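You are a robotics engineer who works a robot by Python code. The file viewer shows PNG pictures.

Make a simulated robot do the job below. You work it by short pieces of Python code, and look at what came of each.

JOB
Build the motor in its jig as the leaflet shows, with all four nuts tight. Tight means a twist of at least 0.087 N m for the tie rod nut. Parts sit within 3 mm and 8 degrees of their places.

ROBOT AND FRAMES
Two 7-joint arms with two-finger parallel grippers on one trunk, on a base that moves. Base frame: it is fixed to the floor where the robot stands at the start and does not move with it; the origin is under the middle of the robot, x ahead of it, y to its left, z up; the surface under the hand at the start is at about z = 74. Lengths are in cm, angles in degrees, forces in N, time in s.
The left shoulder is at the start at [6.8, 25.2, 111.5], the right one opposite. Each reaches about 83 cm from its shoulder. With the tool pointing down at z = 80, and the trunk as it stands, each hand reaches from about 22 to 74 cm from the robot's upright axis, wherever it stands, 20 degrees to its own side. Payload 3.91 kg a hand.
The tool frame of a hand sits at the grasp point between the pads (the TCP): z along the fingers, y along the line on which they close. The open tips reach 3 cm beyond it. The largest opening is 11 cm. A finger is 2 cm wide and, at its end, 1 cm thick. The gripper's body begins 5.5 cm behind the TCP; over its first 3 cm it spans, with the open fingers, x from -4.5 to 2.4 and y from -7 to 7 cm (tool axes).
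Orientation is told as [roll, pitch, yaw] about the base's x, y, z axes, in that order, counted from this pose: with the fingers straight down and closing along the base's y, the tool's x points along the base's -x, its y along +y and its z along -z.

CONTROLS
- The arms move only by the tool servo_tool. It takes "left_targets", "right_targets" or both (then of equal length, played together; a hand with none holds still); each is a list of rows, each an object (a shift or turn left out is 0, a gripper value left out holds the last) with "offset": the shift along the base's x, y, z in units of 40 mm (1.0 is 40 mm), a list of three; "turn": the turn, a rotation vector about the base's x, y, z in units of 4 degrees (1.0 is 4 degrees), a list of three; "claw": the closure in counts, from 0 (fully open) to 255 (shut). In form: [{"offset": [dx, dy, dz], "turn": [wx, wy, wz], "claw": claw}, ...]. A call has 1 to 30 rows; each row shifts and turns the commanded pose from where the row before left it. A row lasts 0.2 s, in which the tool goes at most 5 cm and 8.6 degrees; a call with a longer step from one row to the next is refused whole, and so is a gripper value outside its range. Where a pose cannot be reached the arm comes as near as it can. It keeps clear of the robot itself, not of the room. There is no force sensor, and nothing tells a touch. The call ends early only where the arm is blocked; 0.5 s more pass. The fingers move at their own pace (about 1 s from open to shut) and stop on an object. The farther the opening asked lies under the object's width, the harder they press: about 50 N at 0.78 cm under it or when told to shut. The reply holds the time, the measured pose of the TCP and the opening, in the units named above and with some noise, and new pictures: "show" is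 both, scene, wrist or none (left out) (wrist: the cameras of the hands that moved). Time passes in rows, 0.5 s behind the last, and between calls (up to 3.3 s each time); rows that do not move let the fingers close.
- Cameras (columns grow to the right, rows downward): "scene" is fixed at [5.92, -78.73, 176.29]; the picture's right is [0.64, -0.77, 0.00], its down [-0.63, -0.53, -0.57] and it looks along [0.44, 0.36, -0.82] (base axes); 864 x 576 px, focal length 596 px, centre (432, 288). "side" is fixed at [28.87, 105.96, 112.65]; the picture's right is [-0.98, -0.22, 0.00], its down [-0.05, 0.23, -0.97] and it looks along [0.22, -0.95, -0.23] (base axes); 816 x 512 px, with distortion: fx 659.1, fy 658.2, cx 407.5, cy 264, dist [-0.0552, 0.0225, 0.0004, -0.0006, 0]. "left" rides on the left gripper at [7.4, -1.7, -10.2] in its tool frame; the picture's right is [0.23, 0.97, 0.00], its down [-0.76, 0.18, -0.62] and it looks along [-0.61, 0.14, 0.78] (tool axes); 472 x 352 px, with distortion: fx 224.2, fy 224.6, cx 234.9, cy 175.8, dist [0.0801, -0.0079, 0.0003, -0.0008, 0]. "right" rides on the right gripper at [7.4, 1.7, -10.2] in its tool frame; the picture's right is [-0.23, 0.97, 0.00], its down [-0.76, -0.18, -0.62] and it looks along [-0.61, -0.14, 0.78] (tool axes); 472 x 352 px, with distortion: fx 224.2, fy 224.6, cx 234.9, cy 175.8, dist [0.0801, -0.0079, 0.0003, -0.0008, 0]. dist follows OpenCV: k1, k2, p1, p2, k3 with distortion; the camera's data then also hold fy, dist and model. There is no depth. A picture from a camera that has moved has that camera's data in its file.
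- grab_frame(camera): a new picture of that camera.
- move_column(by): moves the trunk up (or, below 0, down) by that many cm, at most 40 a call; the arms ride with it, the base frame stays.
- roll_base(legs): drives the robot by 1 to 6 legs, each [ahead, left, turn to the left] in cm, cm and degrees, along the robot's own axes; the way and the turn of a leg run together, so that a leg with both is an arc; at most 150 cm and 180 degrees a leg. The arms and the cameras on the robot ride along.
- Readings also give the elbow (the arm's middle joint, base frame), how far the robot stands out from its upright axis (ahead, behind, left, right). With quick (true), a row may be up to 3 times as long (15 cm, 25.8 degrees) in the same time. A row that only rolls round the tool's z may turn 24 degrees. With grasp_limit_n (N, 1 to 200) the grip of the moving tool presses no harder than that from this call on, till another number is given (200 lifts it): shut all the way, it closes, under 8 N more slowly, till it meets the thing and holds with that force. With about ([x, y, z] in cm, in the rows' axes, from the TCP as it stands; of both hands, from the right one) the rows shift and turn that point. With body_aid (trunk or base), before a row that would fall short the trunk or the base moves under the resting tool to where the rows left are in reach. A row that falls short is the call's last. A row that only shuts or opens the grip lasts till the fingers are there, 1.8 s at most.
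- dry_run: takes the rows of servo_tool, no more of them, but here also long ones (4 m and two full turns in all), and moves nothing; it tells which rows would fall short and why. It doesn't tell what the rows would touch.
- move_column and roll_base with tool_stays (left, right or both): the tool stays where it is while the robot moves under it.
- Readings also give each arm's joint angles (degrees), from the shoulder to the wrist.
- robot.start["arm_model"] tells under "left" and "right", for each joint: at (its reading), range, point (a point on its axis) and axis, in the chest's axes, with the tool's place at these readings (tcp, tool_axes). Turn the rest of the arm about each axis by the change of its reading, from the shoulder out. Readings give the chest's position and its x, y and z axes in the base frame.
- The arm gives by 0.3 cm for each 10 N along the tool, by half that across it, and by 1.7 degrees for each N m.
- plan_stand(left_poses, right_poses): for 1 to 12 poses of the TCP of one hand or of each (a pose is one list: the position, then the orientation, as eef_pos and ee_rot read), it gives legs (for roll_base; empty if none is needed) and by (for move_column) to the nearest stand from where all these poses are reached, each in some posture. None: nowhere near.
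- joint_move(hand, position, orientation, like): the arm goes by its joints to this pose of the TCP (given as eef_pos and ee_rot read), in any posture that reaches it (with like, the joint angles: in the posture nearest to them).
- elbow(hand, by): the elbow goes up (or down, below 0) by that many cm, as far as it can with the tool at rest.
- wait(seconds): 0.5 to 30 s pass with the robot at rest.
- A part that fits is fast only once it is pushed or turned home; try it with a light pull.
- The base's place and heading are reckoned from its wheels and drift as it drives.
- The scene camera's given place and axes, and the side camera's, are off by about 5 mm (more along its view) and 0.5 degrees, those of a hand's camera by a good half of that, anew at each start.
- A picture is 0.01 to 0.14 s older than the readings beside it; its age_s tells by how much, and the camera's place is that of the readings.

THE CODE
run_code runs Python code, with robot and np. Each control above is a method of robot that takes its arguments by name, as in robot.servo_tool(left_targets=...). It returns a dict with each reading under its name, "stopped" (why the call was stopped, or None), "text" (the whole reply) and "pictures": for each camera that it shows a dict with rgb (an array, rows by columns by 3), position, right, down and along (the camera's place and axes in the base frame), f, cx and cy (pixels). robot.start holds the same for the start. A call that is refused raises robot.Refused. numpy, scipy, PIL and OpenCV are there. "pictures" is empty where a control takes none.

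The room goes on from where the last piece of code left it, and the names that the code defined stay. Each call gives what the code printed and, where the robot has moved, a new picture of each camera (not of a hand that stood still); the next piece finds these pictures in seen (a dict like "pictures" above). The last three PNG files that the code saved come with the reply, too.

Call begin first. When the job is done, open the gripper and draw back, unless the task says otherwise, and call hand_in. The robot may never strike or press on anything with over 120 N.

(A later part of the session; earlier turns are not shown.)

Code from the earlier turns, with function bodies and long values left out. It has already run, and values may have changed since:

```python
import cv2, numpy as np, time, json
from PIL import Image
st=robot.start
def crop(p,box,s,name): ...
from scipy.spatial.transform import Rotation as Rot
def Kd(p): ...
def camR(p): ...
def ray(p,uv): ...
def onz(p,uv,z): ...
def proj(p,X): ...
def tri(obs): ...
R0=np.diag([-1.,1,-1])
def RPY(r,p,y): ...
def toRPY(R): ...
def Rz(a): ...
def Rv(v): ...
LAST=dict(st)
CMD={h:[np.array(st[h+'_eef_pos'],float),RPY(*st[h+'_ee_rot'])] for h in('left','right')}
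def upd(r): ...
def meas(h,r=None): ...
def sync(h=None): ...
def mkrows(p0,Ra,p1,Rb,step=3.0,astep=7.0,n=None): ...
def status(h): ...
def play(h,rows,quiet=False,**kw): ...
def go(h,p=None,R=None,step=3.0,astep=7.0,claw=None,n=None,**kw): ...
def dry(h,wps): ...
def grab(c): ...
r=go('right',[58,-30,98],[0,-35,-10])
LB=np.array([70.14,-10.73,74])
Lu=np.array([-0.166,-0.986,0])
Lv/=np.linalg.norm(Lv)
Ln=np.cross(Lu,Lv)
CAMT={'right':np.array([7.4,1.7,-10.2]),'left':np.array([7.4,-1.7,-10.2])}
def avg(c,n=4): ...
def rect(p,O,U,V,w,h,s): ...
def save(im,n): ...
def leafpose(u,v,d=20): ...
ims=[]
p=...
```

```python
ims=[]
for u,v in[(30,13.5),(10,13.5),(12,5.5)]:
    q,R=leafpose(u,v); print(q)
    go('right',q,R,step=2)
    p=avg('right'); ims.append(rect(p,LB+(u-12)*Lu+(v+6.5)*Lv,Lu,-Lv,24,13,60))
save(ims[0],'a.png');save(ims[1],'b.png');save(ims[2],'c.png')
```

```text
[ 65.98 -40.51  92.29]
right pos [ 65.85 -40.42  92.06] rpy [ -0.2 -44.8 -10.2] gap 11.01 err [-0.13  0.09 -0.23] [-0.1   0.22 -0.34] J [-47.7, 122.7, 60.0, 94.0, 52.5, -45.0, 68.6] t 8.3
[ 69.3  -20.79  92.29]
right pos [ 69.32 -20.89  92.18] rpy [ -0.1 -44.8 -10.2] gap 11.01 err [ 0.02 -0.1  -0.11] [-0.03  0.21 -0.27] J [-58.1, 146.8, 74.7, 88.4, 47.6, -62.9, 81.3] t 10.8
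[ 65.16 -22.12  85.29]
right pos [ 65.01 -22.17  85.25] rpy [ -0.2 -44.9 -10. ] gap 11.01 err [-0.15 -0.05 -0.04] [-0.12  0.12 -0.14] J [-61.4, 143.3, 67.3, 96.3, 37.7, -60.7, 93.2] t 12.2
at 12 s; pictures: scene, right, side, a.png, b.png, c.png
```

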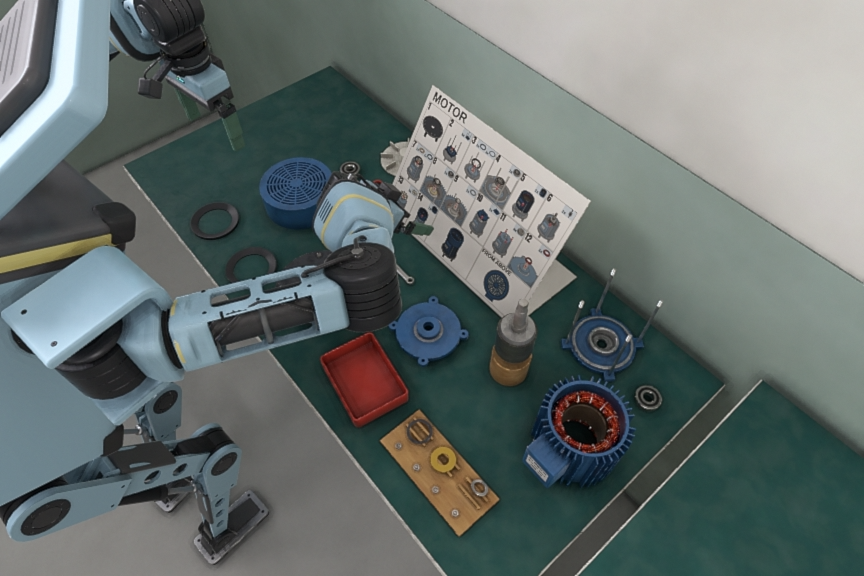

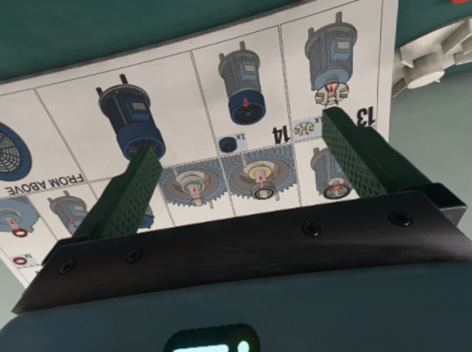

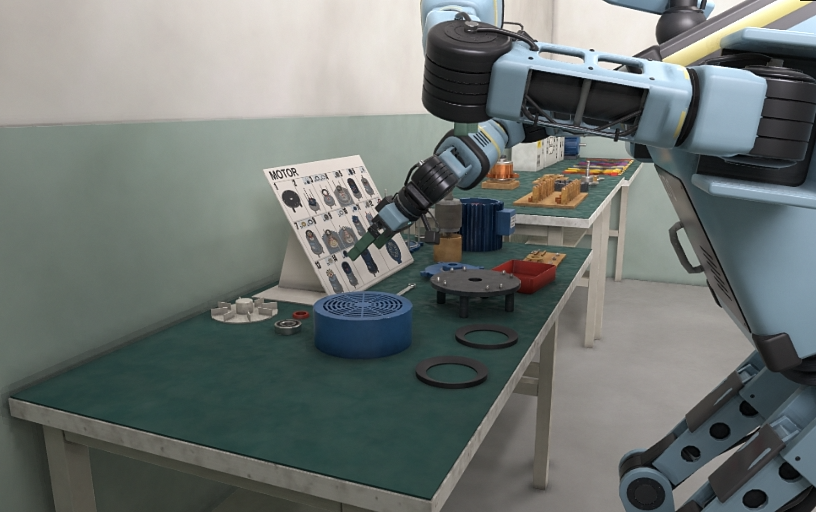

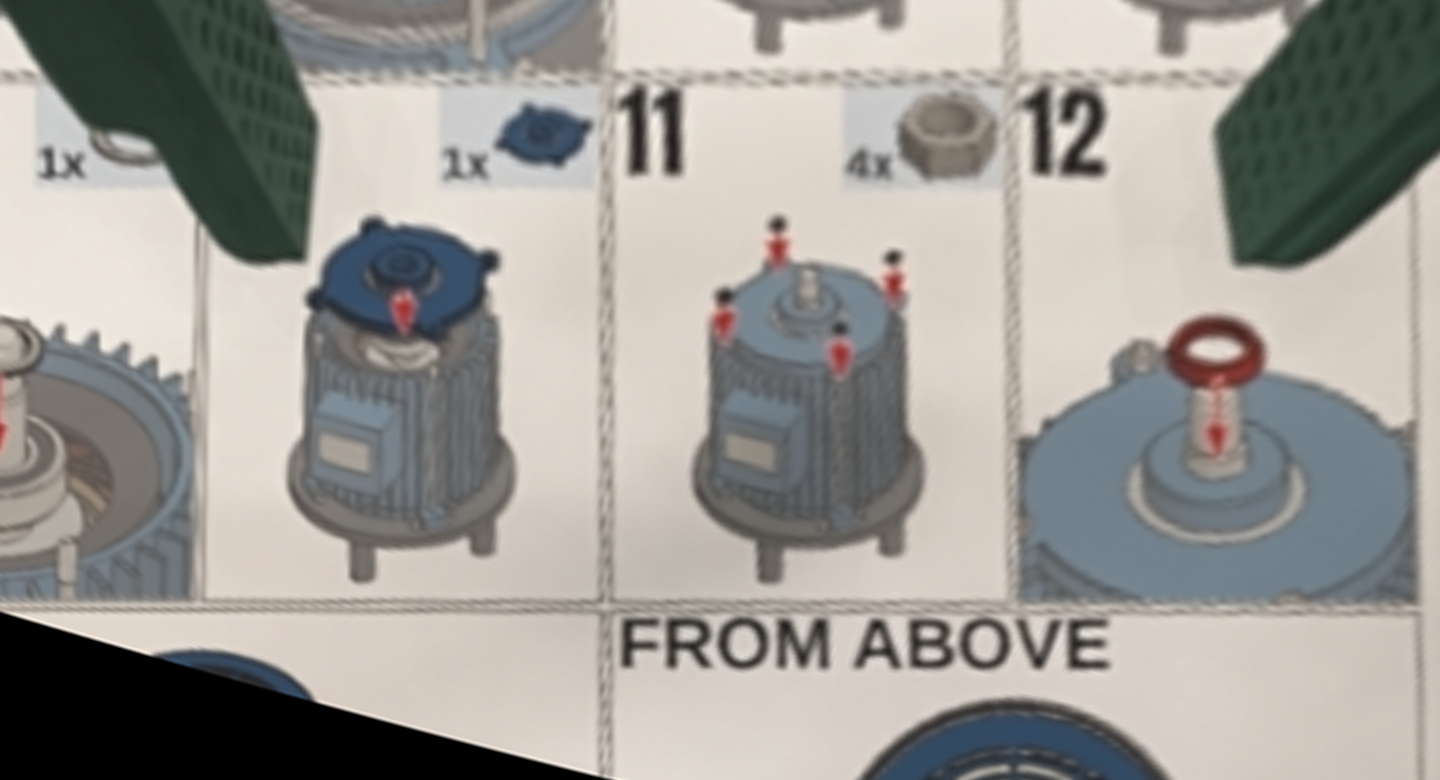

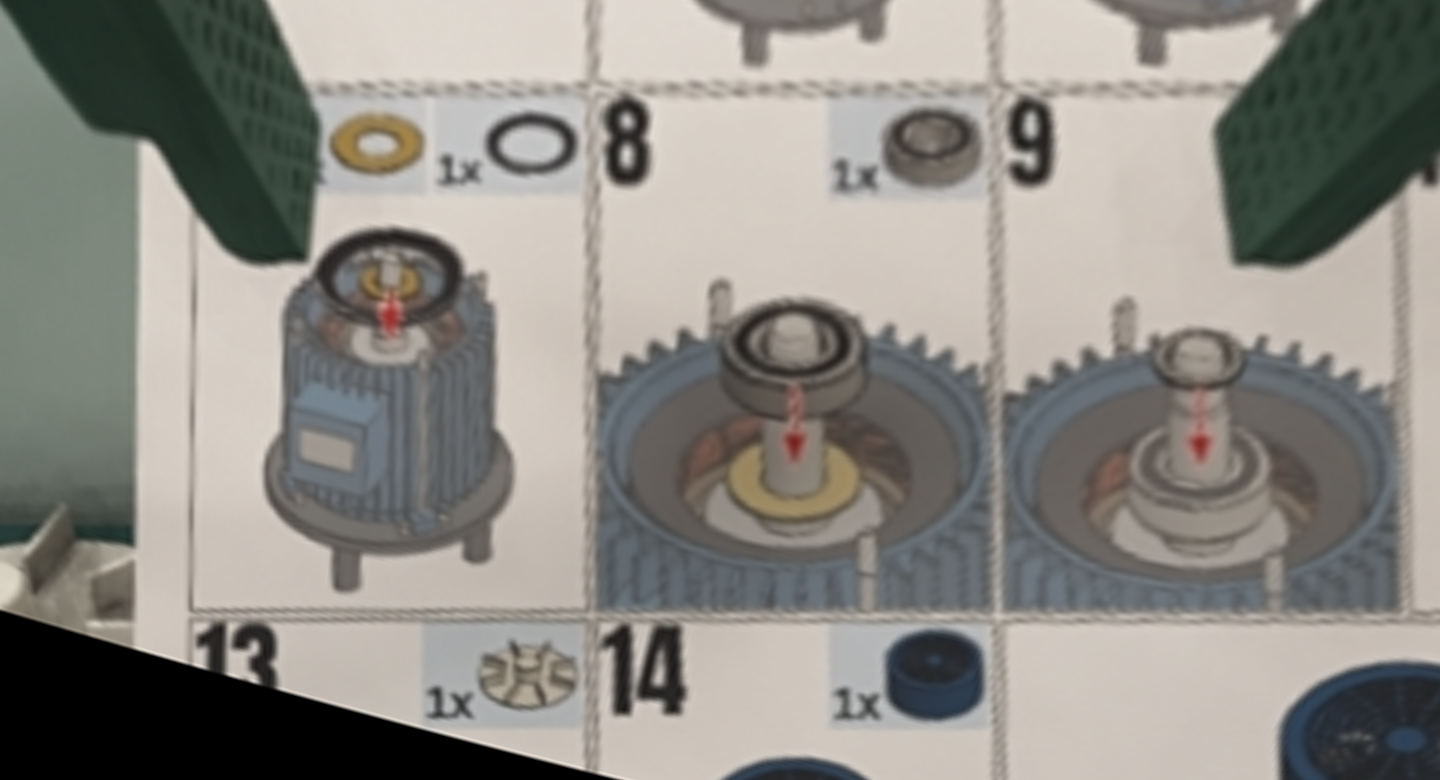

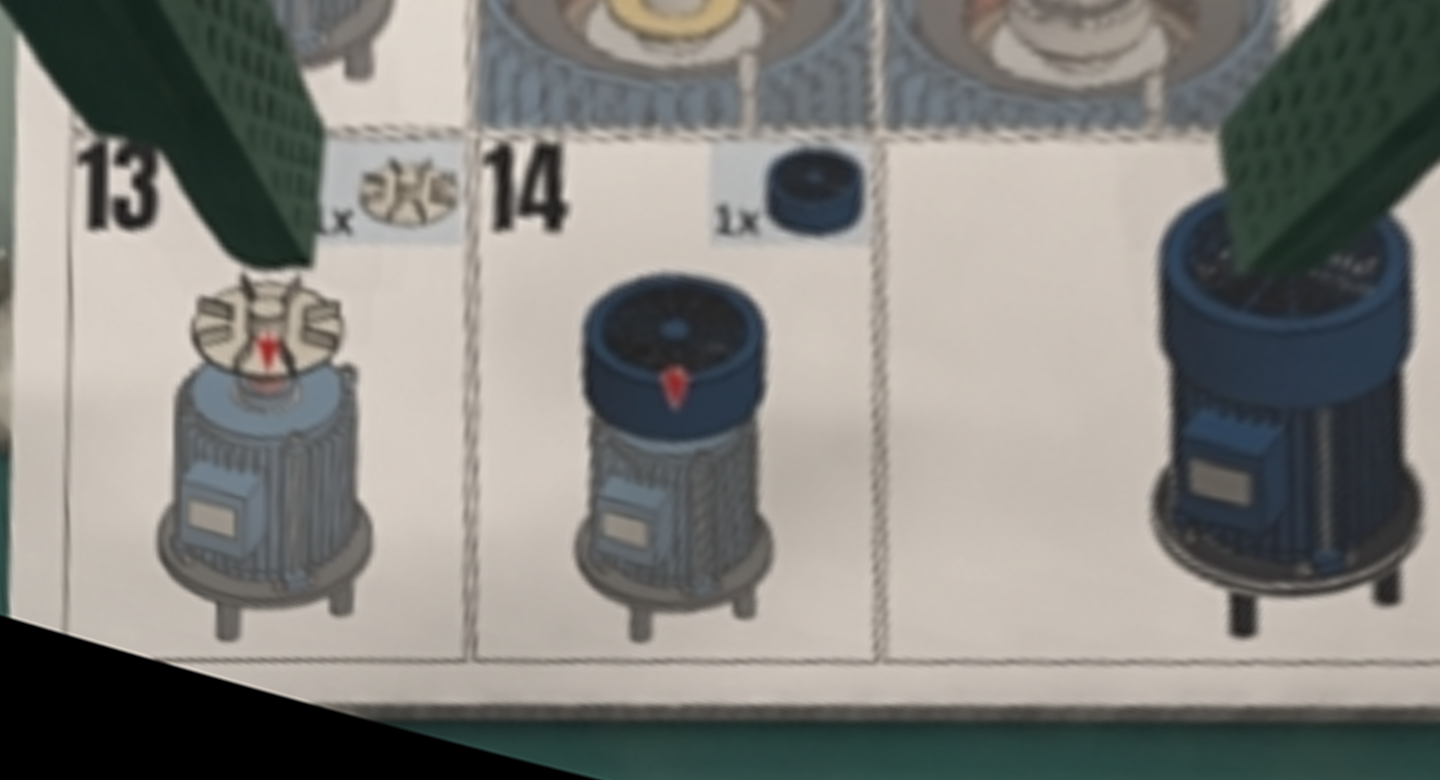

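```python
t0=time.time()
go('right',[60,-30,97],[0,-40,-10],step=2)
print(time.time()-t0);t0=time.time()
for i in range(6):
    p=grab('right'); print(p['position'],np.round(p['along'],4).tolist(),np.round(p['right'],4).tolist(),p['age_s'])
print(time.time()-t0);t0=time.time()
for i in range(8):
    r=upd(robot.wait(seconds=0.5)); p=grab('right'); print(r['t'],r['right_eef_pos'],r['right_ee_rot'],r['left_eef_pos'],r['chest position'],p['position'],np.round(p['along'],4).tolist())
print(time.time()-t0)
```

```text
right pos [ 59.83 -30.25  96.94] rpy [  0.  -40.2  -9.9] gap 11.01 err [-0.17 -0.25 -0.06] [-0.03 -0.2   0.1 ] J [-44.5, 125.3, 68.7, 111.3, 56.8, -65.7, 76.5] t 14.3
1.8289527893066406
[ 48.14 -26.3  100.08] [0.9291, -0.3078, -0.2049] [0.3399, 0.9291, 0.1458] 0.091
[ 48.14 -26.3  100.08] [0.9291, -0.3078, -0.2049] [0.3399, 0.9291, 0.1458] 0.091
[ 48.14 -26.3  100.08] [0.9291, -0.3078, -0.2049] [0.3399, 0.9291, 0.1458] 0.091
[ 48.14 -26.3  100.08] [0.9291, -0.3078, -0.2049] [0.3399, 0.9291, 0.1458] 0.091
[ 48.14 -26.3  100.08] [0.9291, -0.3078, -0.2049] [0.3399, 0.9291, 0.1458] 0.091
[ 48.14 -26.3  100.08] [0.9291, -0.3078, -0.2049] [0.3399, 0.9291, 0.1458] 0.091
2.3817358016967773
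14.8 [59.84, -30.23, 96.96] [0.0, -40.2, -9.9] [43.23, -0.01, 111.1] [4.99, -0.08, 112.42] [ 48.15 -26.27 100.1 ] [0.9289, -0.3086, -0.2046]
15.3 [59.84, -30.22, 96.95] [0.0, -40.2, -9.9] [43.23, -0.01, 111.1] [4.99, -0.08, 112.42] [ 48.15 -26.26 100.09] [0.9289, -0.3087, -0.2047]
15.8 [59.84, -30.22, 96.95] [0.0, -40.2, -9.9] [43.23, -0.01, 111.1] [4.98, -0.08, 112.42] [ 48.15 -26.26 100.09] [0.9289, -0.3086, -0.2047]
16.3 [59.84, -30.22, 96.95] [0.0, -40.2, -9.9] [43.23, -0.01, 111.1] [4.98, -0.08, 112.42] [ 48.15 -26.26 100.09] [0.9289, -0.3087, -0.2047]
16.8 [59.84, -30.23, 96.95] [0.0, -40.2, -9.9] [43.23, -0.01, 111.1] [4.98, -0.08, 112.42] [ 48.15 -26.27 100.09] [0.9289, -0.3087, -0.2046]
17.3 [59.84, -30.23, 96.95] [0.0, -40.2, -9.9] [43.23, -0.01, 111.1] [4.98, -0.08, 112.42] [ 48.15 -26.27 100.09] [0.9289, -0.3087, -0.2046]
17.8 [59.84, -30.23, 96.95] [0.0, -40.2, -9.9] [43.23, -0.01, 111.1] [4.98, -0.08, 112.42] [ 48.15 -26.27 100.09] [0.9289, -0.3087, -0.2046]
18.3 [59.84, -30.23, 96.95] [0.0, -40.2, -9.9] [43.23, -0.01, 111.1] [4.98, -0.08, 112.42] [ 48.15 -26.27 100.09] [0.9289, -0.3087, -0.2046]
10.264830112457275
at 18 s; pictures: scene, right, side
```

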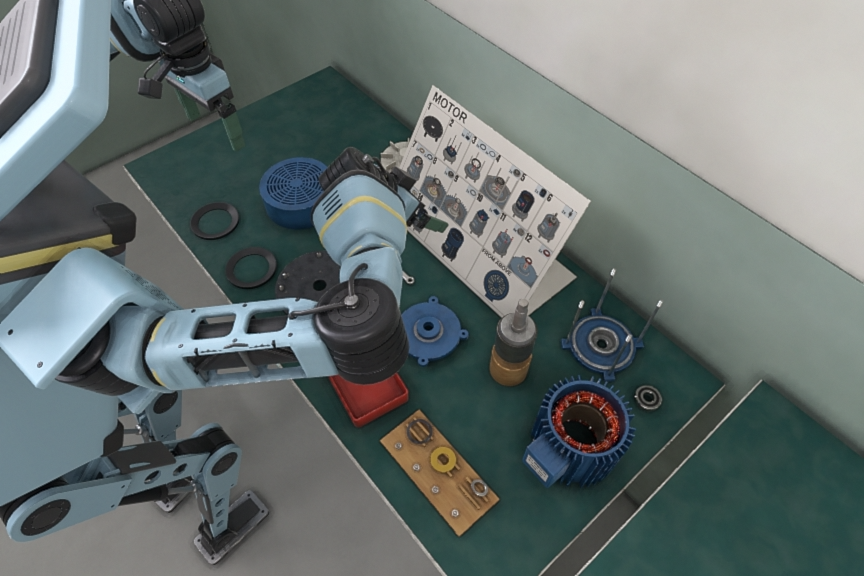

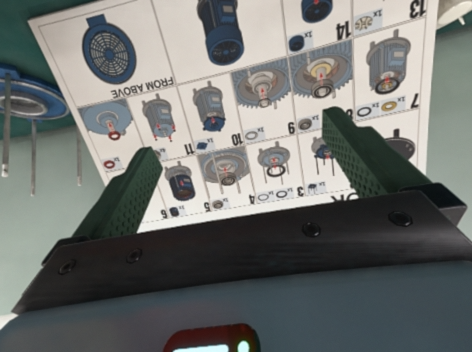

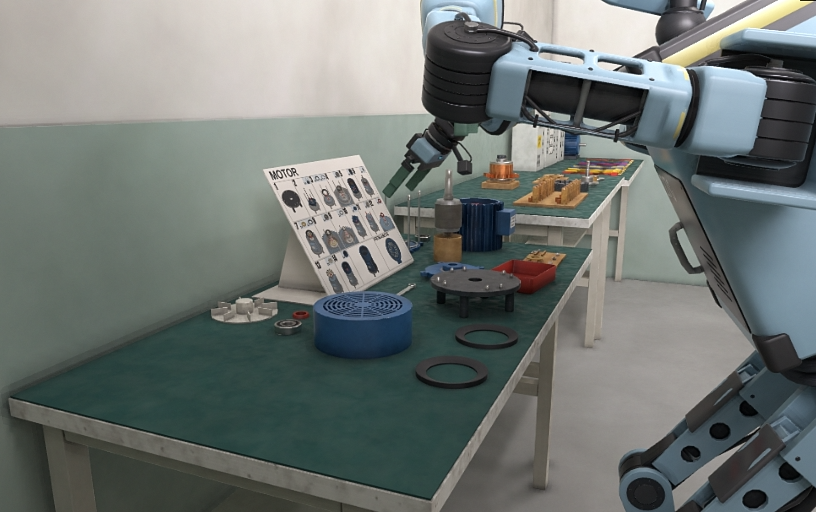

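```python
def shot(h,settle=True):
    if settle: upd(robot.wait(seconds=0.5))
    p=dict(grab(h)); p['tp'],p['tR']=meas(h); p['hand']=h; p['J']=LAST[h+'_joint angles']; p['gap']=LAST[h+'_finger_gap']; return p
def Rtz(a): return Rz(a)
CAL=[]
def calview(h,u,v,d,pitch,yaw,roll):
    R=RPY(0,pitch,yaw)@Rz(roll); T=LB+u*Lu+v*Lv
    dirn=R@np.array([-np.sin(np.radians(22)),-0.1 if h=='right' else .1,np.cos(np.radians(22))])
    return T-d*dirn-R@CAMT[h],R
views=[(21,13,30,-40,-10,0),(21,13,22,-40,-10,0),(21,15,30,-25,-10,0),(21,13,28,-55,-10,0),(21,13,30,-45,15,0),(21,13,28,-45,-30,0),
       (21,13,30,-50,-10,40),(21,13,28,-55,0,80),(21,13,30,-50,-10,-40),(21,13,28,-55,-20,-80),(21,13,24,-60,-20,-120),(21,13,30,-60,-10,-170),(21,13,22,-50,-10,-60),(21,13,30,-40,-10,0)]
for w in views:
    q,R=calview('right',*w); print(w,q,toRPY(R), 'cam',q+R@CAMT['right'])
_=dry('right',[calview('right',*w) for w in views[:7]])
```

```text
(21, 13, 30, -40, -10, 0) [ 59.03 -28.72  96.41] [  0. -40. -10.] cam [ 47.28 -24.92  99.47]
(21, 13, 22, -40, -10, 0) [ 65.85 -30.74  92.65] [  0. -40. -10.] cam [ 54.1  -26.94  95.71]
(21, 15, 30, -25, -10, 0) [ 63.27 -29.46 101.48] [  0. -25. -10.] cam [ 52.72 -25.88 107.59]
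(21, 13, 28, -55, -10, 0) [ 58.58 -28.85  91.89] [ -0. -55. -10.] cam [ 46.47 -24.98  91.68]
(21, 13, 30, -45, 15, 0) [ 57.86 -35.15  95.12] [  0. -45.  15.] cam [ 45.4  -36.73  97.1 ]
(21, 13, 28, -45, -30, 0) [ 61.86 -24.86  94.34] [ -0. -45. -30.] cam [ 51.93 -17.17  96.32]
(21, 13, 30, -50, -10, 40) [ 58.83 -26.49  95.09] [ 37.45 -35.93 -62.55] cam [ 49.29 -18.66  98.14]
(21, 13, 28, -55, 0, 80) [ 60.25 -29.25  94.87] [ 54.59  -8.18 -84.22] cam [ 52.12 -21.66 101.04]
(21, 13, 30, -50, -10, -40) [ 56.91 -31.16  93.81] [-37.45 -35.93  42.55] cam [ 44.34 -32.45  95.19]
(21, 13, 28, -55, -20, -80) [ 58.87 -30.42  93.09] [-54.59  -8.18  64.22] cam [ 47.03 -33.56  96.52]
(21, 13, 24, -60, -20, -120) [ 62.54 -30.56  91.57] [-56.31  25.66  86.1 ] cam [ 52.8  -34.75  98.6 ]
(21, 13, 30, -60, -10, -170) [ 59.24 -32.06  97.27] [-16.74  58.53 150.57] cam [ 53.47 -34.04 108.42]
(21, 13, 22, -50, -10, -60) [ 64.53 -31.5   91.28] [-45.9  -22.52  59.64] cam [ 52.6  -35.04  93.88]
(21, 13, 30, -40, -10, 0) [ 59.03 -28.72  96.41] [  0. -40. -10.] cam [ 47.28 -24.92  99.47]
every row is in reach
at 18 s; pictures: scene, side
```

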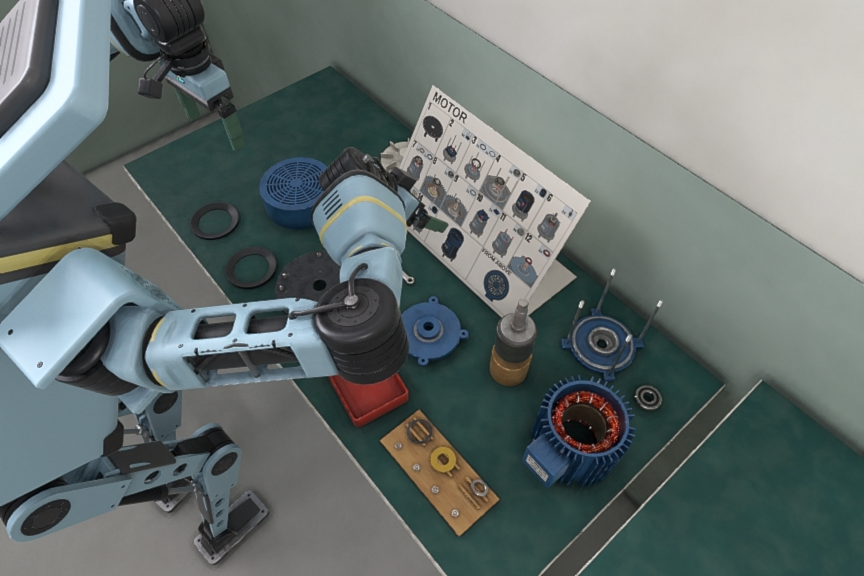

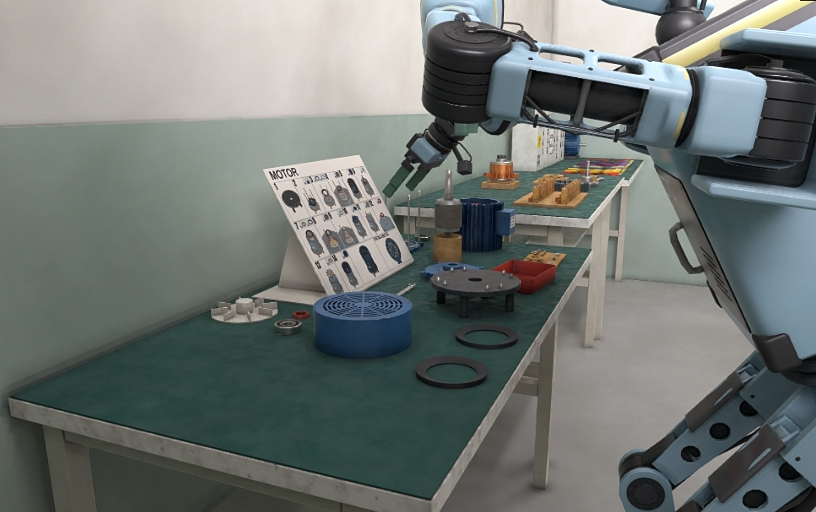

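```python
def okdry(h,wps,verbose=True):
    p,R=CMD[h];rows=[]
    for q,Q in wps:
        Q=RPY(*Q) if np.ndim(Q)==1 else Q
        rows+=mkrows(p,R,q,Q,10,20);p,R=np.array(q,float),Q
    r=robot.dry_run(**{h+'_targets':rows})
    ok='every row is in reach' in r['text']
    if not ok and verbose: print(r['text'])
    return ok
for w in views:
    q,R=calview('right',*w)
    if not okdry('right',[(q,R)]): continue
    r=go('right',q,R,step=2.5,astep=7,quiet=True)
    if r['stopped']: break
    CAL.append(shot('right')); print(w,LAST['right_joint angles'],LAST['right_elbow'])
ims=[p['rgb'] for p in CAL]
while len(ims)%4: ims.append(ims[0]*0)
save(np.vstack([np.hstack(ims[i:i+4]) for i in range(0,len(ims),4)]),'a.png')
```

```text
(21, 13, 30, -40, -10, 0) [-45.0, 126.1, 68.3, 113.5, 55.3, -66.8, 79.8] [28.15, -50.33, 116.7]
(21, 13, 22, -40, -10, 0) [-50.4, 132.2, 67.1, 96.1, 56.2, -56.9, 73.1] [31.07, -48.18, 114.66]
(21, 15, 30, -25, -10, 0) [-40.7, 134.4, 72.4, 91.4, 83.4, -72.7, 56.9] [30.99, -46.89, 119.45]
(21, 13, 28, -55, -10, 0) [-46.1, 125.7, 58.6, 120.7, 27.4, -66.0, 99.8] [28.13, -50.42, 114.1]
(21, 13, 30, -45, 15, 0) [-28.9, 111.8, 46.4, 112.9, 65.0, -35.1, 43.7] [20.16, -55.45, 116.96]
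(21, 13, 28, -45, -30, 0) [-42.5, 144.6, 59.9, 104.2, 54.2, -76.8, 107.5] [34.45, -42.39, 118.77]
(21, 13, 30, -50, -10, 40) [-46.7, 128.3, 65.8, 118.7, 39.7, -69.0, 132.5] [29.61, -49.72, 115.61]
(21, 13, 28, -55, 0, 80) [-54.5, 119.2, 72.4, 117.5, 31.9, -55.8, 160.1] [25.36, -52.86, 112.33]
(21, 13, 30, -50, -10, -40) [-29.9, 125.9, 42.7, 122.6, 36.7, -58.5, 60.3] [26.22, -50.9, 120.11]
(21, 13, 28, -55, -20, -80) [-32.8, 136.0, 40.7, 118.6, 33.3, -67.0, 36.9] [30.26, -46.8, 121.21]
(21, 13, 24, -60, -20, -120) [-40.8, 138.1, 43.8, 110.9, 25.4, -66.9, -1.4] [32.06, -46.13, 118.28]
(21, 13, 30, -60, -10, -170) [-18.2, 134.7, 26.8, 121.8, 24.6, -53.5, -51.6] [26.59, -47.87, 125.55]
(21, 13, 22, -50, -10, -60) [-47.1, 129.0, 59.8, 104.6, 38.4, -54.6, 28.4] [29.69, -49.57, 114.2]
(21, 13, 30, -40, -10, 0) [-46.3, 124.9, 73.2, 114.0, 56.2, -69.6, 77.3] [27.75, -50.79, 115.08]
at 51 s; pictures: scene, right, side, a.png
```

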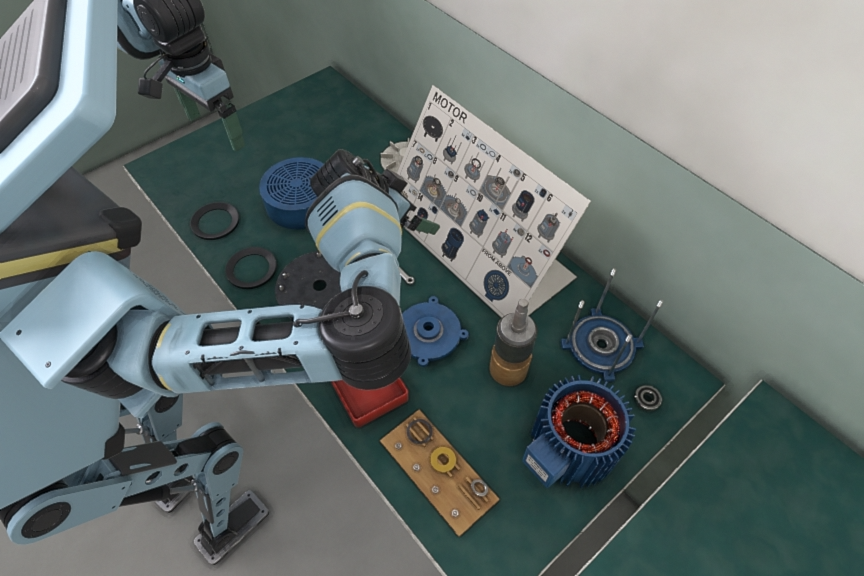

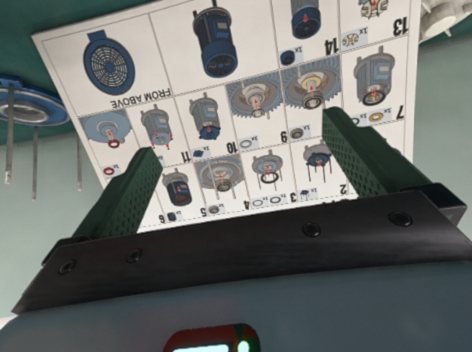

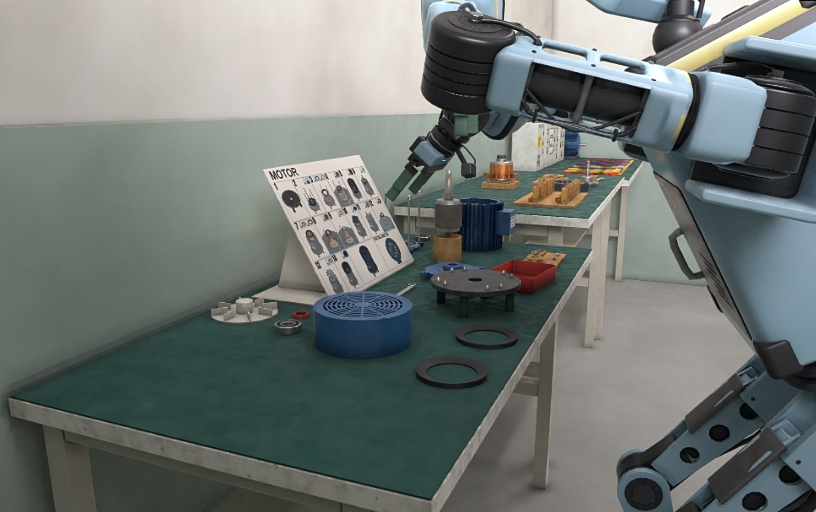

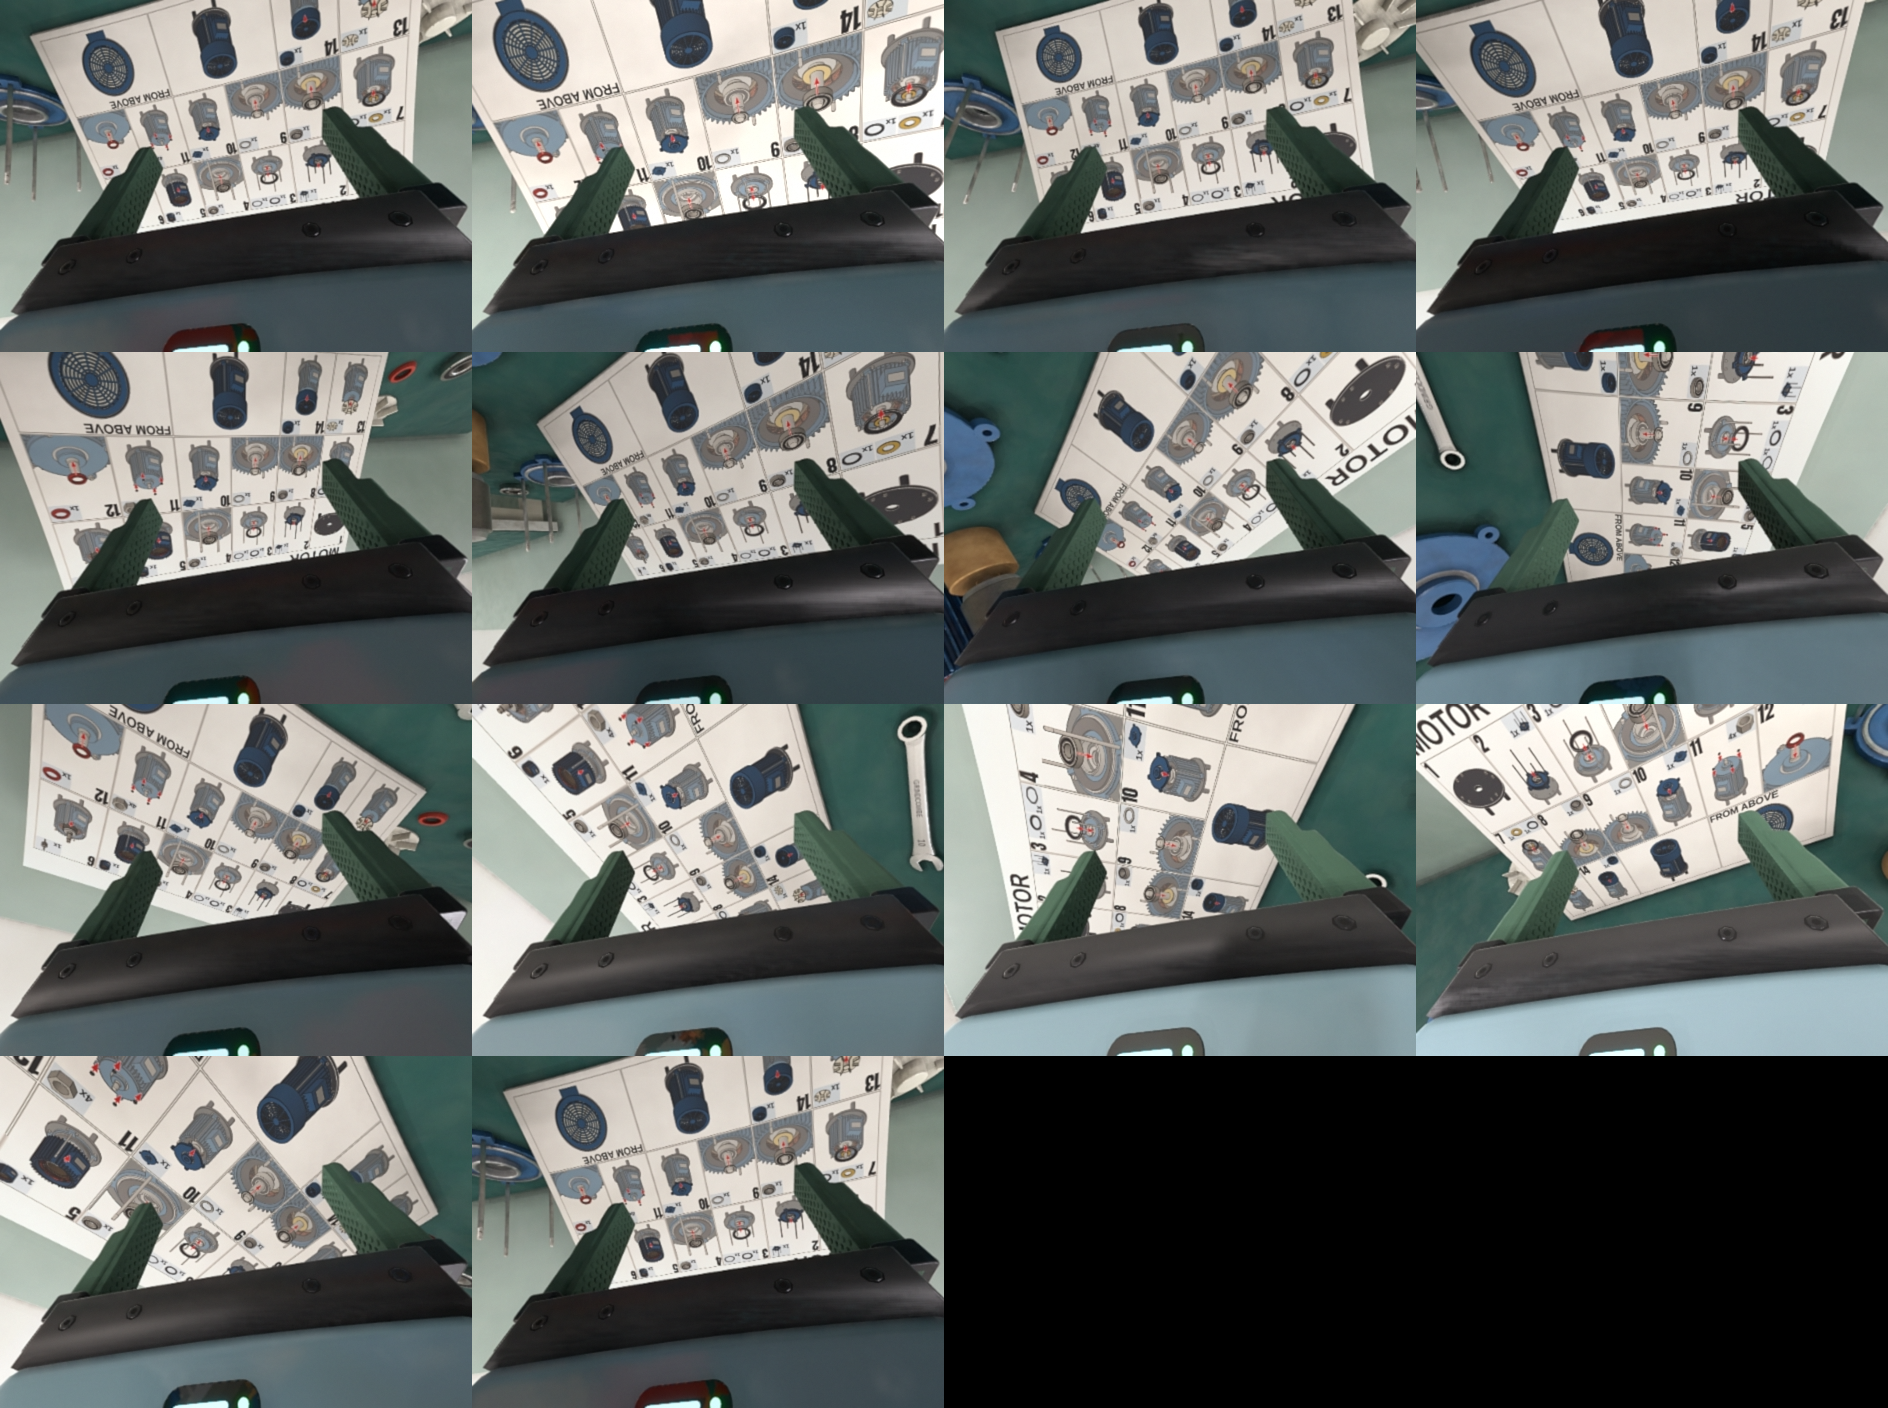

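```python
from scipy.optimize import least_squares
from scipy import ndimage as ndi
# nominal mount
Ms=[(p['tR'].T@(p['position']-p['tp']),p['tR'].T@camR(p)) for p in CAL]
NOM={'right':(np.mean([m[0] for m in Ms],0),Rot.from_matrix([m[1] for m in Ms]).mean().as_matrix())}
print(np.round(NOM['right'][0],3).tolist(),np.std([m[0] for m in Ms],0),np.round(NOM['right'][1],4).tolist())
def gmask(h):
    m=np.full((352,472),255,np.uint8)
    if h=='right': poly=[(0,290),(40,255),(55,236),(74,228),(104,181),(138,145),(155,143),(166,168),(143,227),(355,193),(320,140),(318,105),(340,103),(385,133),(432,180),(445,180),(472,205),(472,352),(0,352)]
    else: poly=[(0,195),(20,175),(45,172),(85,130),(133,101),(153,104),(153,138),(116,189),(328,223),(303,165),(318,142),(336,144),(372,180),(398,232),(415,236),(472,300),(472,352),(0,352)]
    cv2.fillPoly(m,[np.array(poly)],0); return cv2.erode(m,np.ones((3,3),np.uint8))
def corr(p,d):
    q=dict(p); R=camR(p); q['position']=np.array(p['position'])+R@d[:3]; R2=R@Rv(d[3:6])
    q['right'],q['down'],q['along']=R2.T; return q
SC=14
def plane(pl):
    R=Rv([pl[1],0,0]); B=np.c_[Lu,Lv,Ln]@Rv([pl[1],pl[2],0]); c=LB+21*Lu+15*Lv+pl[0]*Ln
    return c-21*B[:,0]-15*B[:,1],B[:,0],B[:,1]
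def rectg(p,pl,h):
    O,U,V=plane(pl)
    a,b=np.meshgrid(np.arange(42*SC)/SC,np.arange(31*SC)/SC)
    X=O+a[...,None]*U+b[...,None]*V
    Xc=(X.reshape(-1,3)-p['position'])@camR(p)
    uv=proj(p,X.reshape(-1,3)); uv[(Xc[:,2]<1)|(np.hypot(Xc[:,0],Xc[:,1])>1.4*Xc[:,2])]=-100
    uv=uv.reshape(a.shape+(2,)).astype(np.float32)
    g=cv2.cvtColor(p['rgb'],cv2.COLOR_RGB2GRAY).astype(np.float32)
    mk=gmask(h) if h in('left','right') else np.full(g.shape,255,np.uint8)
    return cv2.GaussianBlur(cv2.remap(g,uv[...,0],uv[...,1],cv2.INTER_CUBIC),(0,0),1.2),cv2.remap(mk,uv[...,0],uv[...,1],cv2.INTER_NEAREST)>0
def match(ref,rm,im,m,pts,w=14,s=8):
    out=[]
    for k,(x,y) in enumerate(pts):
        if x<w+s or y<w+s or x+w+s>=im.shape[1] or y+w+s>=im.shape[0]: continue
        if not rm[y-w:y+w+1,x-w:x+w+1].all() or not m[y-w-2:y+w+3,x-w-2:x+w+3].all(): continue
        c=cv2.matchTemplate(im[y-w-s:y+w+s+1,x-w-s:x+w+s+1],ref[y-w:y+w+1,x-w:x+w+1],cv2.TM_CCOEFF_NORMED)
        j,i=np.unravel_index(c.argmax(),c.shape)
        if c[j,i]<0.88 or min(i,j)==0 or max(i,j)==2*s: continue
        gx=(c[j,i+1]-c[j,i-1])/2;gy=(c[j+1,i]-c[j-1,i])/2
        H=np.array([[c[j,i+1]+c[j,i-1]-2*c[j,i],(c[j+1,i+1]+c[j-1,i-1]-c[j+1,i-1]-c[j-1,i+1])/4],[0,c[j+1,i]+c[j-1,i]-2*c[j,i]]]);H[1,0]=H[0,1]
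        if np.linalg.eigvalsh(H).max()>-0.004: continue
        dd=-np.linalg.solve(H,[gx,gy])
        out.append((k,x+i-s+dd[0],y+j-s+dd[1]))
    return out
x=np.zeros(9)
for it in range(4):
    RR=[rectg(corr(p,x[:6]),x[6:],'right') for p in CAL]
    if it==0: ref,rm=RR[2]
    else:
        W=np.sum([m for g,m in RR],0); ref=(np.sum([(g/np.percentile(g[m],80))*m for g,m in RR],0)/np.maximum(W,1)*200).astype(np.float32); rm=W>=2
    mk=(ndi.binary_erosion(rm,iterations=15)*255).astype(np.uint8); mk[:,:30]=0;mk[:,-35:]=0;mk[:25]=0;mk[-25:]=0
    pts=cv2.goodFeaturesToTrack(ref,200,0.03,16,mask=mk,blockSize=9).reshape(-1,2).astype(int)
    O,U,V=plane(x[6:]); obs=[]
    for p,(g,m) in zip(CAL,RR):
        o=np.array(match(ref,rm,g,m,pts,s=12 if it==0 else 5))
        obs.append((o[:,0].astype(int),proj(corr(p,x[:6]),O+o[:,1:2]/SC*U+o[:,2:3]/SC*V)) if len(o)>2 else None)
    def res(x,ret=False):
        O,U,V=plane(x[6:]);N=np.cross(U,V);L=[];Sx=np.zeros((len(pts),3));Cn=np.zeros(len(pts))
        for p,o in zip(CAL,obs):
            if o is None: continue
            q=corr(p,x[:6]);v=ray(q,o[1]);X=q['position']+v*(((O-q['position'])@N)/(v@N))[:,None]
            L.append((q,o));Sx[o[0]]+=X;Cn[o[0]]+=1
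        Xm=Sx/np.maximum(Cn,1)[:,None]
        rr=[(proj(q,Xm[o[0]])-o[1]) for q,o in L]
        return (rr,Xm,Cn) if ret else np.concatenate([a.ravel() for a in rr])
    sol=least_squares(res,x,loss='soft_l1',f_scale=0.3);x=sol.x
    rr,Xm,Cn=res(x,True); print(np.round(x,3).tolist(),'rms',np.sqrt(np.mean(res(x)**2)))
for a in rr: print(len(a),a.mean(0),a.std(0))
save(np.clip(ref,0,255).astype(np.uint8)[::-1],'a.png')
```

```text
[7.344, 1.69, -10.164] [0.07 0.06 0.09] [[-0.2275, -0.7615, -0.6069], [0.9738, -0.1779, -0.1418], [-0.0, -0.6233, 0.782]]
[-0.025, 0.127, -0.426, -0.035, 0.411, -0.404, 0.274, -1.356, -0.152] rms 0.4908461215086313
[-0.039, 0.131, -0.419, -0.041, 0.362, -0.15, 0.28, -1.244, -0.153] rms 0.5051609900381551
[-0.039, 0.126, -0.39, -0.033, 0.349, -0.117, 0.277, -1.216, -0.159] rms 0.506654634251747
[-0.04, 0.128, -0.403, -0.038, 0.364, -0.155, 0.278, -1.236, -0.168] rms 0.5059743866308755
117 [-0.14 -0.02] [0.09 0.11]
73 [0.21 0.04] [0.17 0.17]
124 [-0.31  0.13] [0.26 0.28]
128 [-0.06 -0.28] [0.1  0.17]
128 [-0.14 -0.29] [0.19 0.25]
109 [-0.49  0.04] [0.38 0.24]
109 [ 0.73 -0.29] [0.28 0.25]
91 [0.39 0.08] [0.16 0.28]
124 [-0.27 -0.2 ] [0.21 0.32]
101 [-0.87  0.33] [0.26 0.17]
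68 [-0.14 -0.28] [0.12 0.16]
106 [0.52 1.15] [0.32 0.33]
66 [0.24 0.98] [0.61 0.35]
117 [ 0.62 -0.06] [0.41 0.31]
at 51 s; pictures: a.png
```

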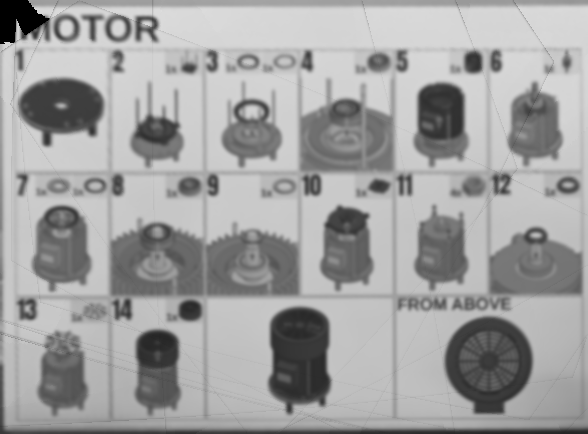

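```python
for m in Ms: print(np.round(m[0],3).tolist(),np.round(Rot.from_matrix(m[1]@NOM['right'][1].T).as_rotvec(degrees=True),2).tolist())
q,R=calview('right',21,13,26,-45,-10,30)
r=go('right',q,R,show='wrist')
p=r['pictures']['right'];tp,tR=meas('right');print('in reply',np.round(tR.T@(p['position']-tp),3))
for i in range(8):
    p=grab('right');tp,tR=meas('right');print(LAST['t'],tp,LAST['right_ee_rot'],np.round(tR.T@(p['position']-tp),3),p['position'],LAST['chest position'],LAST['robot x, y, heading'])
    upd(robot.wait(seconds=0.5))
```

```text
[7.421, 1.615, -10.161] [0.04, -0.04, -0.01]
[7.35, 1.669, -10.184] [-0.16, -0.0, -0.13]
[7.316, 1.756, -10.245] [-0.01, -0.11, 0.02]
[7.311, 1.721, -10.171] [-0.0, 0.05, -0.08]
[7.312, 1.7, -10.237] [0.17, -0.06, -0.02]
[7.443, 1.724, -10.21] [-0.1, -0.05, 0.07]
[7.29, 1.555, -10.11] [0.02, 0.06, 0.01]
[7.326, 1.641, -10.039] [0.0, -0.06, -0.02]
[7.305, 1.734, -10.057] [0.04, -0.07, -0.0]
[7.287, 1.836, -10.28] [-0.04, -0.05, -0.0]
[7.248, 1.668, -10.056] [0.02, 0.01, -0.02]
[7.526, 1.684, -10.319] [-0.09, 0.1, 0.03]
[7.395, 1.69, -10.176] [0.1, 0.17, 0.07]
[7.288, 1.668, -10.047] [-0.0, 0.06, 0.09]
right pos [ 62.41 -28.84  94.04] rpy [ 26.4 -37.8 -49.4] gap 11.01 err [ 0.   -0.18 -0.06] [-0.11  0.07 -0.27] J [-50.0, 129.1, 68.9, 108.1, 46.9, -63.3, 112.5] t 52.1
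in reply [  7.34   1.72 -10.3 ]
52.1 [ 62.41 -28.84  94.04] [26.4, -37.8, -49.4] [  7.34   1.72 -10.3 ] [ 52.34 -21.77  97.44] [5.09, -0.1, 112.29] [0.1, 0.08, -0.4]
52.6 [ 62.36 -28.83  94.07] [26.4, -37.8, -49.3] [  7.17   1.71 -10.26] [ 52.39 -21.89  97.54] [5.07, -0.09, 112.3] [0.1, 0.08, -0.4]
53.1 [ 62.33 -28.74  94.13] [26.4, -37.8, -49.3] [  7.13   1.63 -10.19] [ 52.39 -21.89  97.54] [5.06, -0.09, 112.3] [0.1, 0.08, -0.4]
53.6 [ 62.33 -28.74  94.13] [26.4, -37.8, -49.3] [  7.13   1.62 -10.19] [ 52.39 -21.9   97.54] [5.06, -0.09, 112.3] [0.1, 0.08, -0.4]
54.1 [ 62.33 -28.74  94.13] [26.4, -37.8, -49.3] [  7.13   1.63 -10.19] [ 52.39 -21.89  97.54] [5.07, -0.09, 112.3] [0.1, 0.08, -0.4]
54.7 [ 62.33 -28.73  94.13] [26.4, -37.8, -49.3] [  7.13   1.62 -10.19] [ 52.39 -21.89  97.54] [5.07, -0.09, 112.3] [0.1, 0.08, -0.4]
55.2 [ 62.33 -28.73  94.13] [26.4, -37.8, -49.3] [  7.13   1.62 -10.19] [ 52.39 -21.89  97.54] [5.07, -0.09, 112.3] [0.1, 0.08, -0.4]
55.7 [ 62.33 -28.73  94.13] [26.4, -37.8, -49.3] [  7.13   1.62 -10.19] [ 52.39 -21.89  97.54] [5.07, -0.09, 112.3] [0.1, 0.08, -0.4]
at 56 s; pictures: scene, right, side
```

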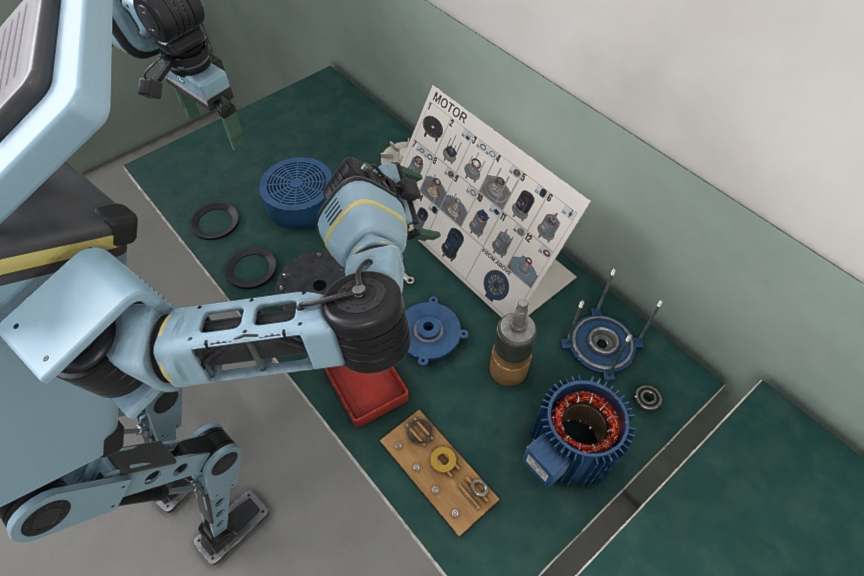

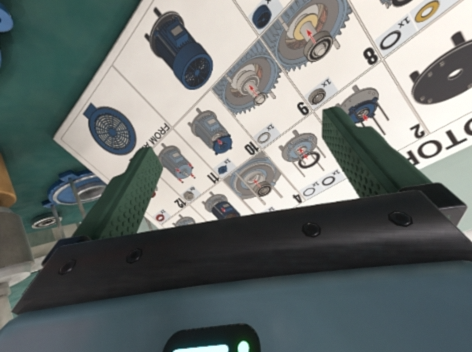

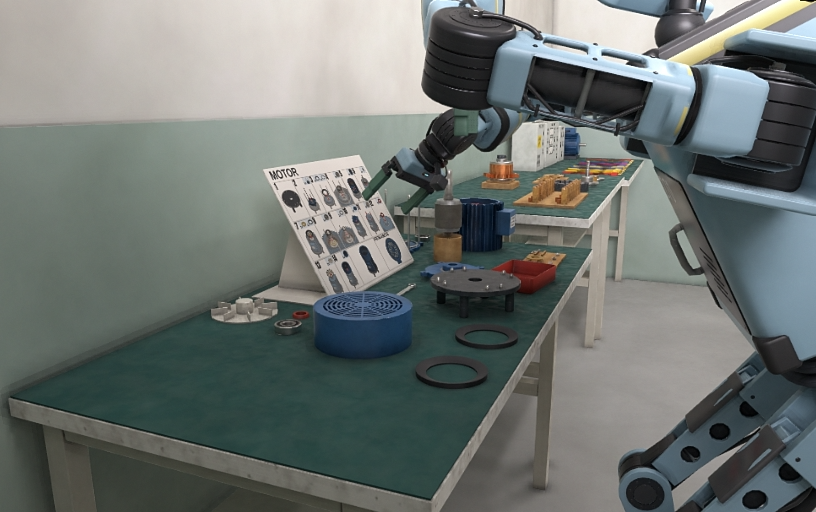

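```python
NOMR=np.array([[-0.2272,-0.7617,-0.6068],[0.9738,-0.1777,-0.1416],[0,-0.6231,0.7821]]);u_,s_,v_=np.linalg.svd(NOMR);NOMR=u_@v_
NOM['right']=(np.array([7.355,1.70,-10.17]),NOMR)
Mir=np.diag([1,-1,1.])
NOM['left']=(Mir@NOM['right'][0],Mir@NOMR@np.diag([-1,1,1.]))
MOUNT={h:(NOM[h][0].copy(),NOM[h][1].copy()) for h in NOM}
def fuse(p):
    h=p['hand'];c=p.get('raw',p)
    Rc=camR(c)@NOM[h][1].T
    R=Rot.from_matrix([Rc,p['tR']]).mean(weights=[1.3,1]).as_matrix()
    t=0.5*(p['tp']+np.array(c['position'])-R@NOM[h][0])
    return t,R
def setcam(p,t,R,mount=None):
    m=mount or MOUNT[p['hand']]
    q=dict(p); q.setdefault('raw',{k:p[k] for k in('position','right','down','along')})
    q['T']=t;q['R']=R;q['position']=t+R@m[0];q['right'],q['down'],q['along']=(R@m[1]).T
    return q
def fix(p): return setcam(p,*fuse(p))
def calib(h,CALS,obs,x0,Xfix=None,plfix=None):
    n=len(CALS);F=[fuse(p) for p in CALS]
    def cams(x):
        m=(NOM[h][0]+NOM[h][1]@x[:3],NOM[h][1]@Rv(x[3:6]))
        return [setcam(p,F[i][0]+x[9+6*i:12+6*i],Rv(x[12+6*i:15+6*i])@F[i][1],m) for i,p in enumerate(CALS)],m
    def res(x,ret=False):
        C,m=cams(x)
        if Xfix is None:
            O,U,V=plane(x[6:9]);N=np.cross(U,V);Sx=np.zeros((len(pts),3));Cn=np.zeros(len(pts))
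            for q,o in zip(C,obs):
                v=ray(q,o[1]);X=q['position']+v*(((O-q['position'])@N)/(v@N))[:,None];Sx[o[0]]+=X;Cn[o[0]]+=1
            Xm=Sx/np.maximum(Cn,1)[:,None]
        else: Xm=Xfix+x[6:9];Cn=None
        rr=[(proj(q,Xm[o[0]])-o[1]) for q,o in zip(C,obs)]
        if ret: return rr,Xm,Cn,C,m
        pr=(x[9:].reshape(n,6)/[.04,.04,.04,.04,.04,.04]).ravel()
        e=np.concatenate([a.ravel() for a in rr])/0.3
        e=np.sign(e)*np.sqrt(2*(np.sqrt(1+e*e)-1))
        return np.r_[e,pr,x[:3]/.4,x[3:6]/.35,(x[6:9]/0.05 if Xfix is not None else [])]
    sol=least_squares(res,np.r_[x0,np.zeros(6*n)])
    cov=np.linalg.inv(sol.jac.T@sol.jac)
    print('x',np.round(sol.x[:9],3).tolist(),'sd',np.round(np.sqrt(np.diag(cov))[:9],3).tolist())
    print('per-view corr std',np.round(sol.x[9:].reshape(n,6).std(0),3).tolist())
    out=res(sol.x,True);print('rms px',np.sqrt(np.mean(np.concatenate(out[0])**2)))
    return sol.x,out
xs,(rr,Xm,Cn,C,m)=calib('right',CAL,obs,x)
print(np.round(xs[9:].reshape(-1,6),2));print(np.round(m[0],3).tolist())
```

```text
x [-0.056, 0.006, -0.243, -0.243, 0.305, 0.044, 0.322, -1.106, -0.068] sd [0.023, 0.047, 0.114, 0.026, 0.057, 0.086, 0.064, 0.041, 0.042]
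per-view corr std [0.034, 0.037, 0.036, 0.027, 0.013, 0.021]
rms px 0.05175415917096961
[[-0.02 -0.06 -0.04 -0.02  0.02  0.  ]
 [-0.01  0.05  0.03  0.01 -0.01  0.04]
 [ 0.06 -0.02 -0.03  0.01 -0.01 -0.03]
 [ 0.01  0.02 -0.03 -0.04  0.01  0.01]
 [ 0.02 -0.03 -0.01  0.04  0.01 -0.03]
 [ 0.02 -0.06 -0.06 -0.03  0.02 -0.  ]
 [ 0.02  0.04 -0.01  0.01 -0.    0.01]
 [ 0.01 -0.01  0.03 -0.04 -0.01  0.02]
 [-0.04 -0.02 -0.01  0.04  0.   -0.03]
 [ 0.01  0.04  0.07  0.04 -0.02 -0.01]
 [ 0.   -0.01  0.01 -0.03  0.    0.01]
 [-0.08 -0.03  0.   -0.    0.01 -0.01]
 [ 0.03  0.02  0.06  0.01 -0.02 -0.01]
 [-0.04  0.06  0.   -0.01  0.02  0.03]]
[7.511, 1.679, -10.364]
at 56 s; pictures: none, as the robot has not moved
```

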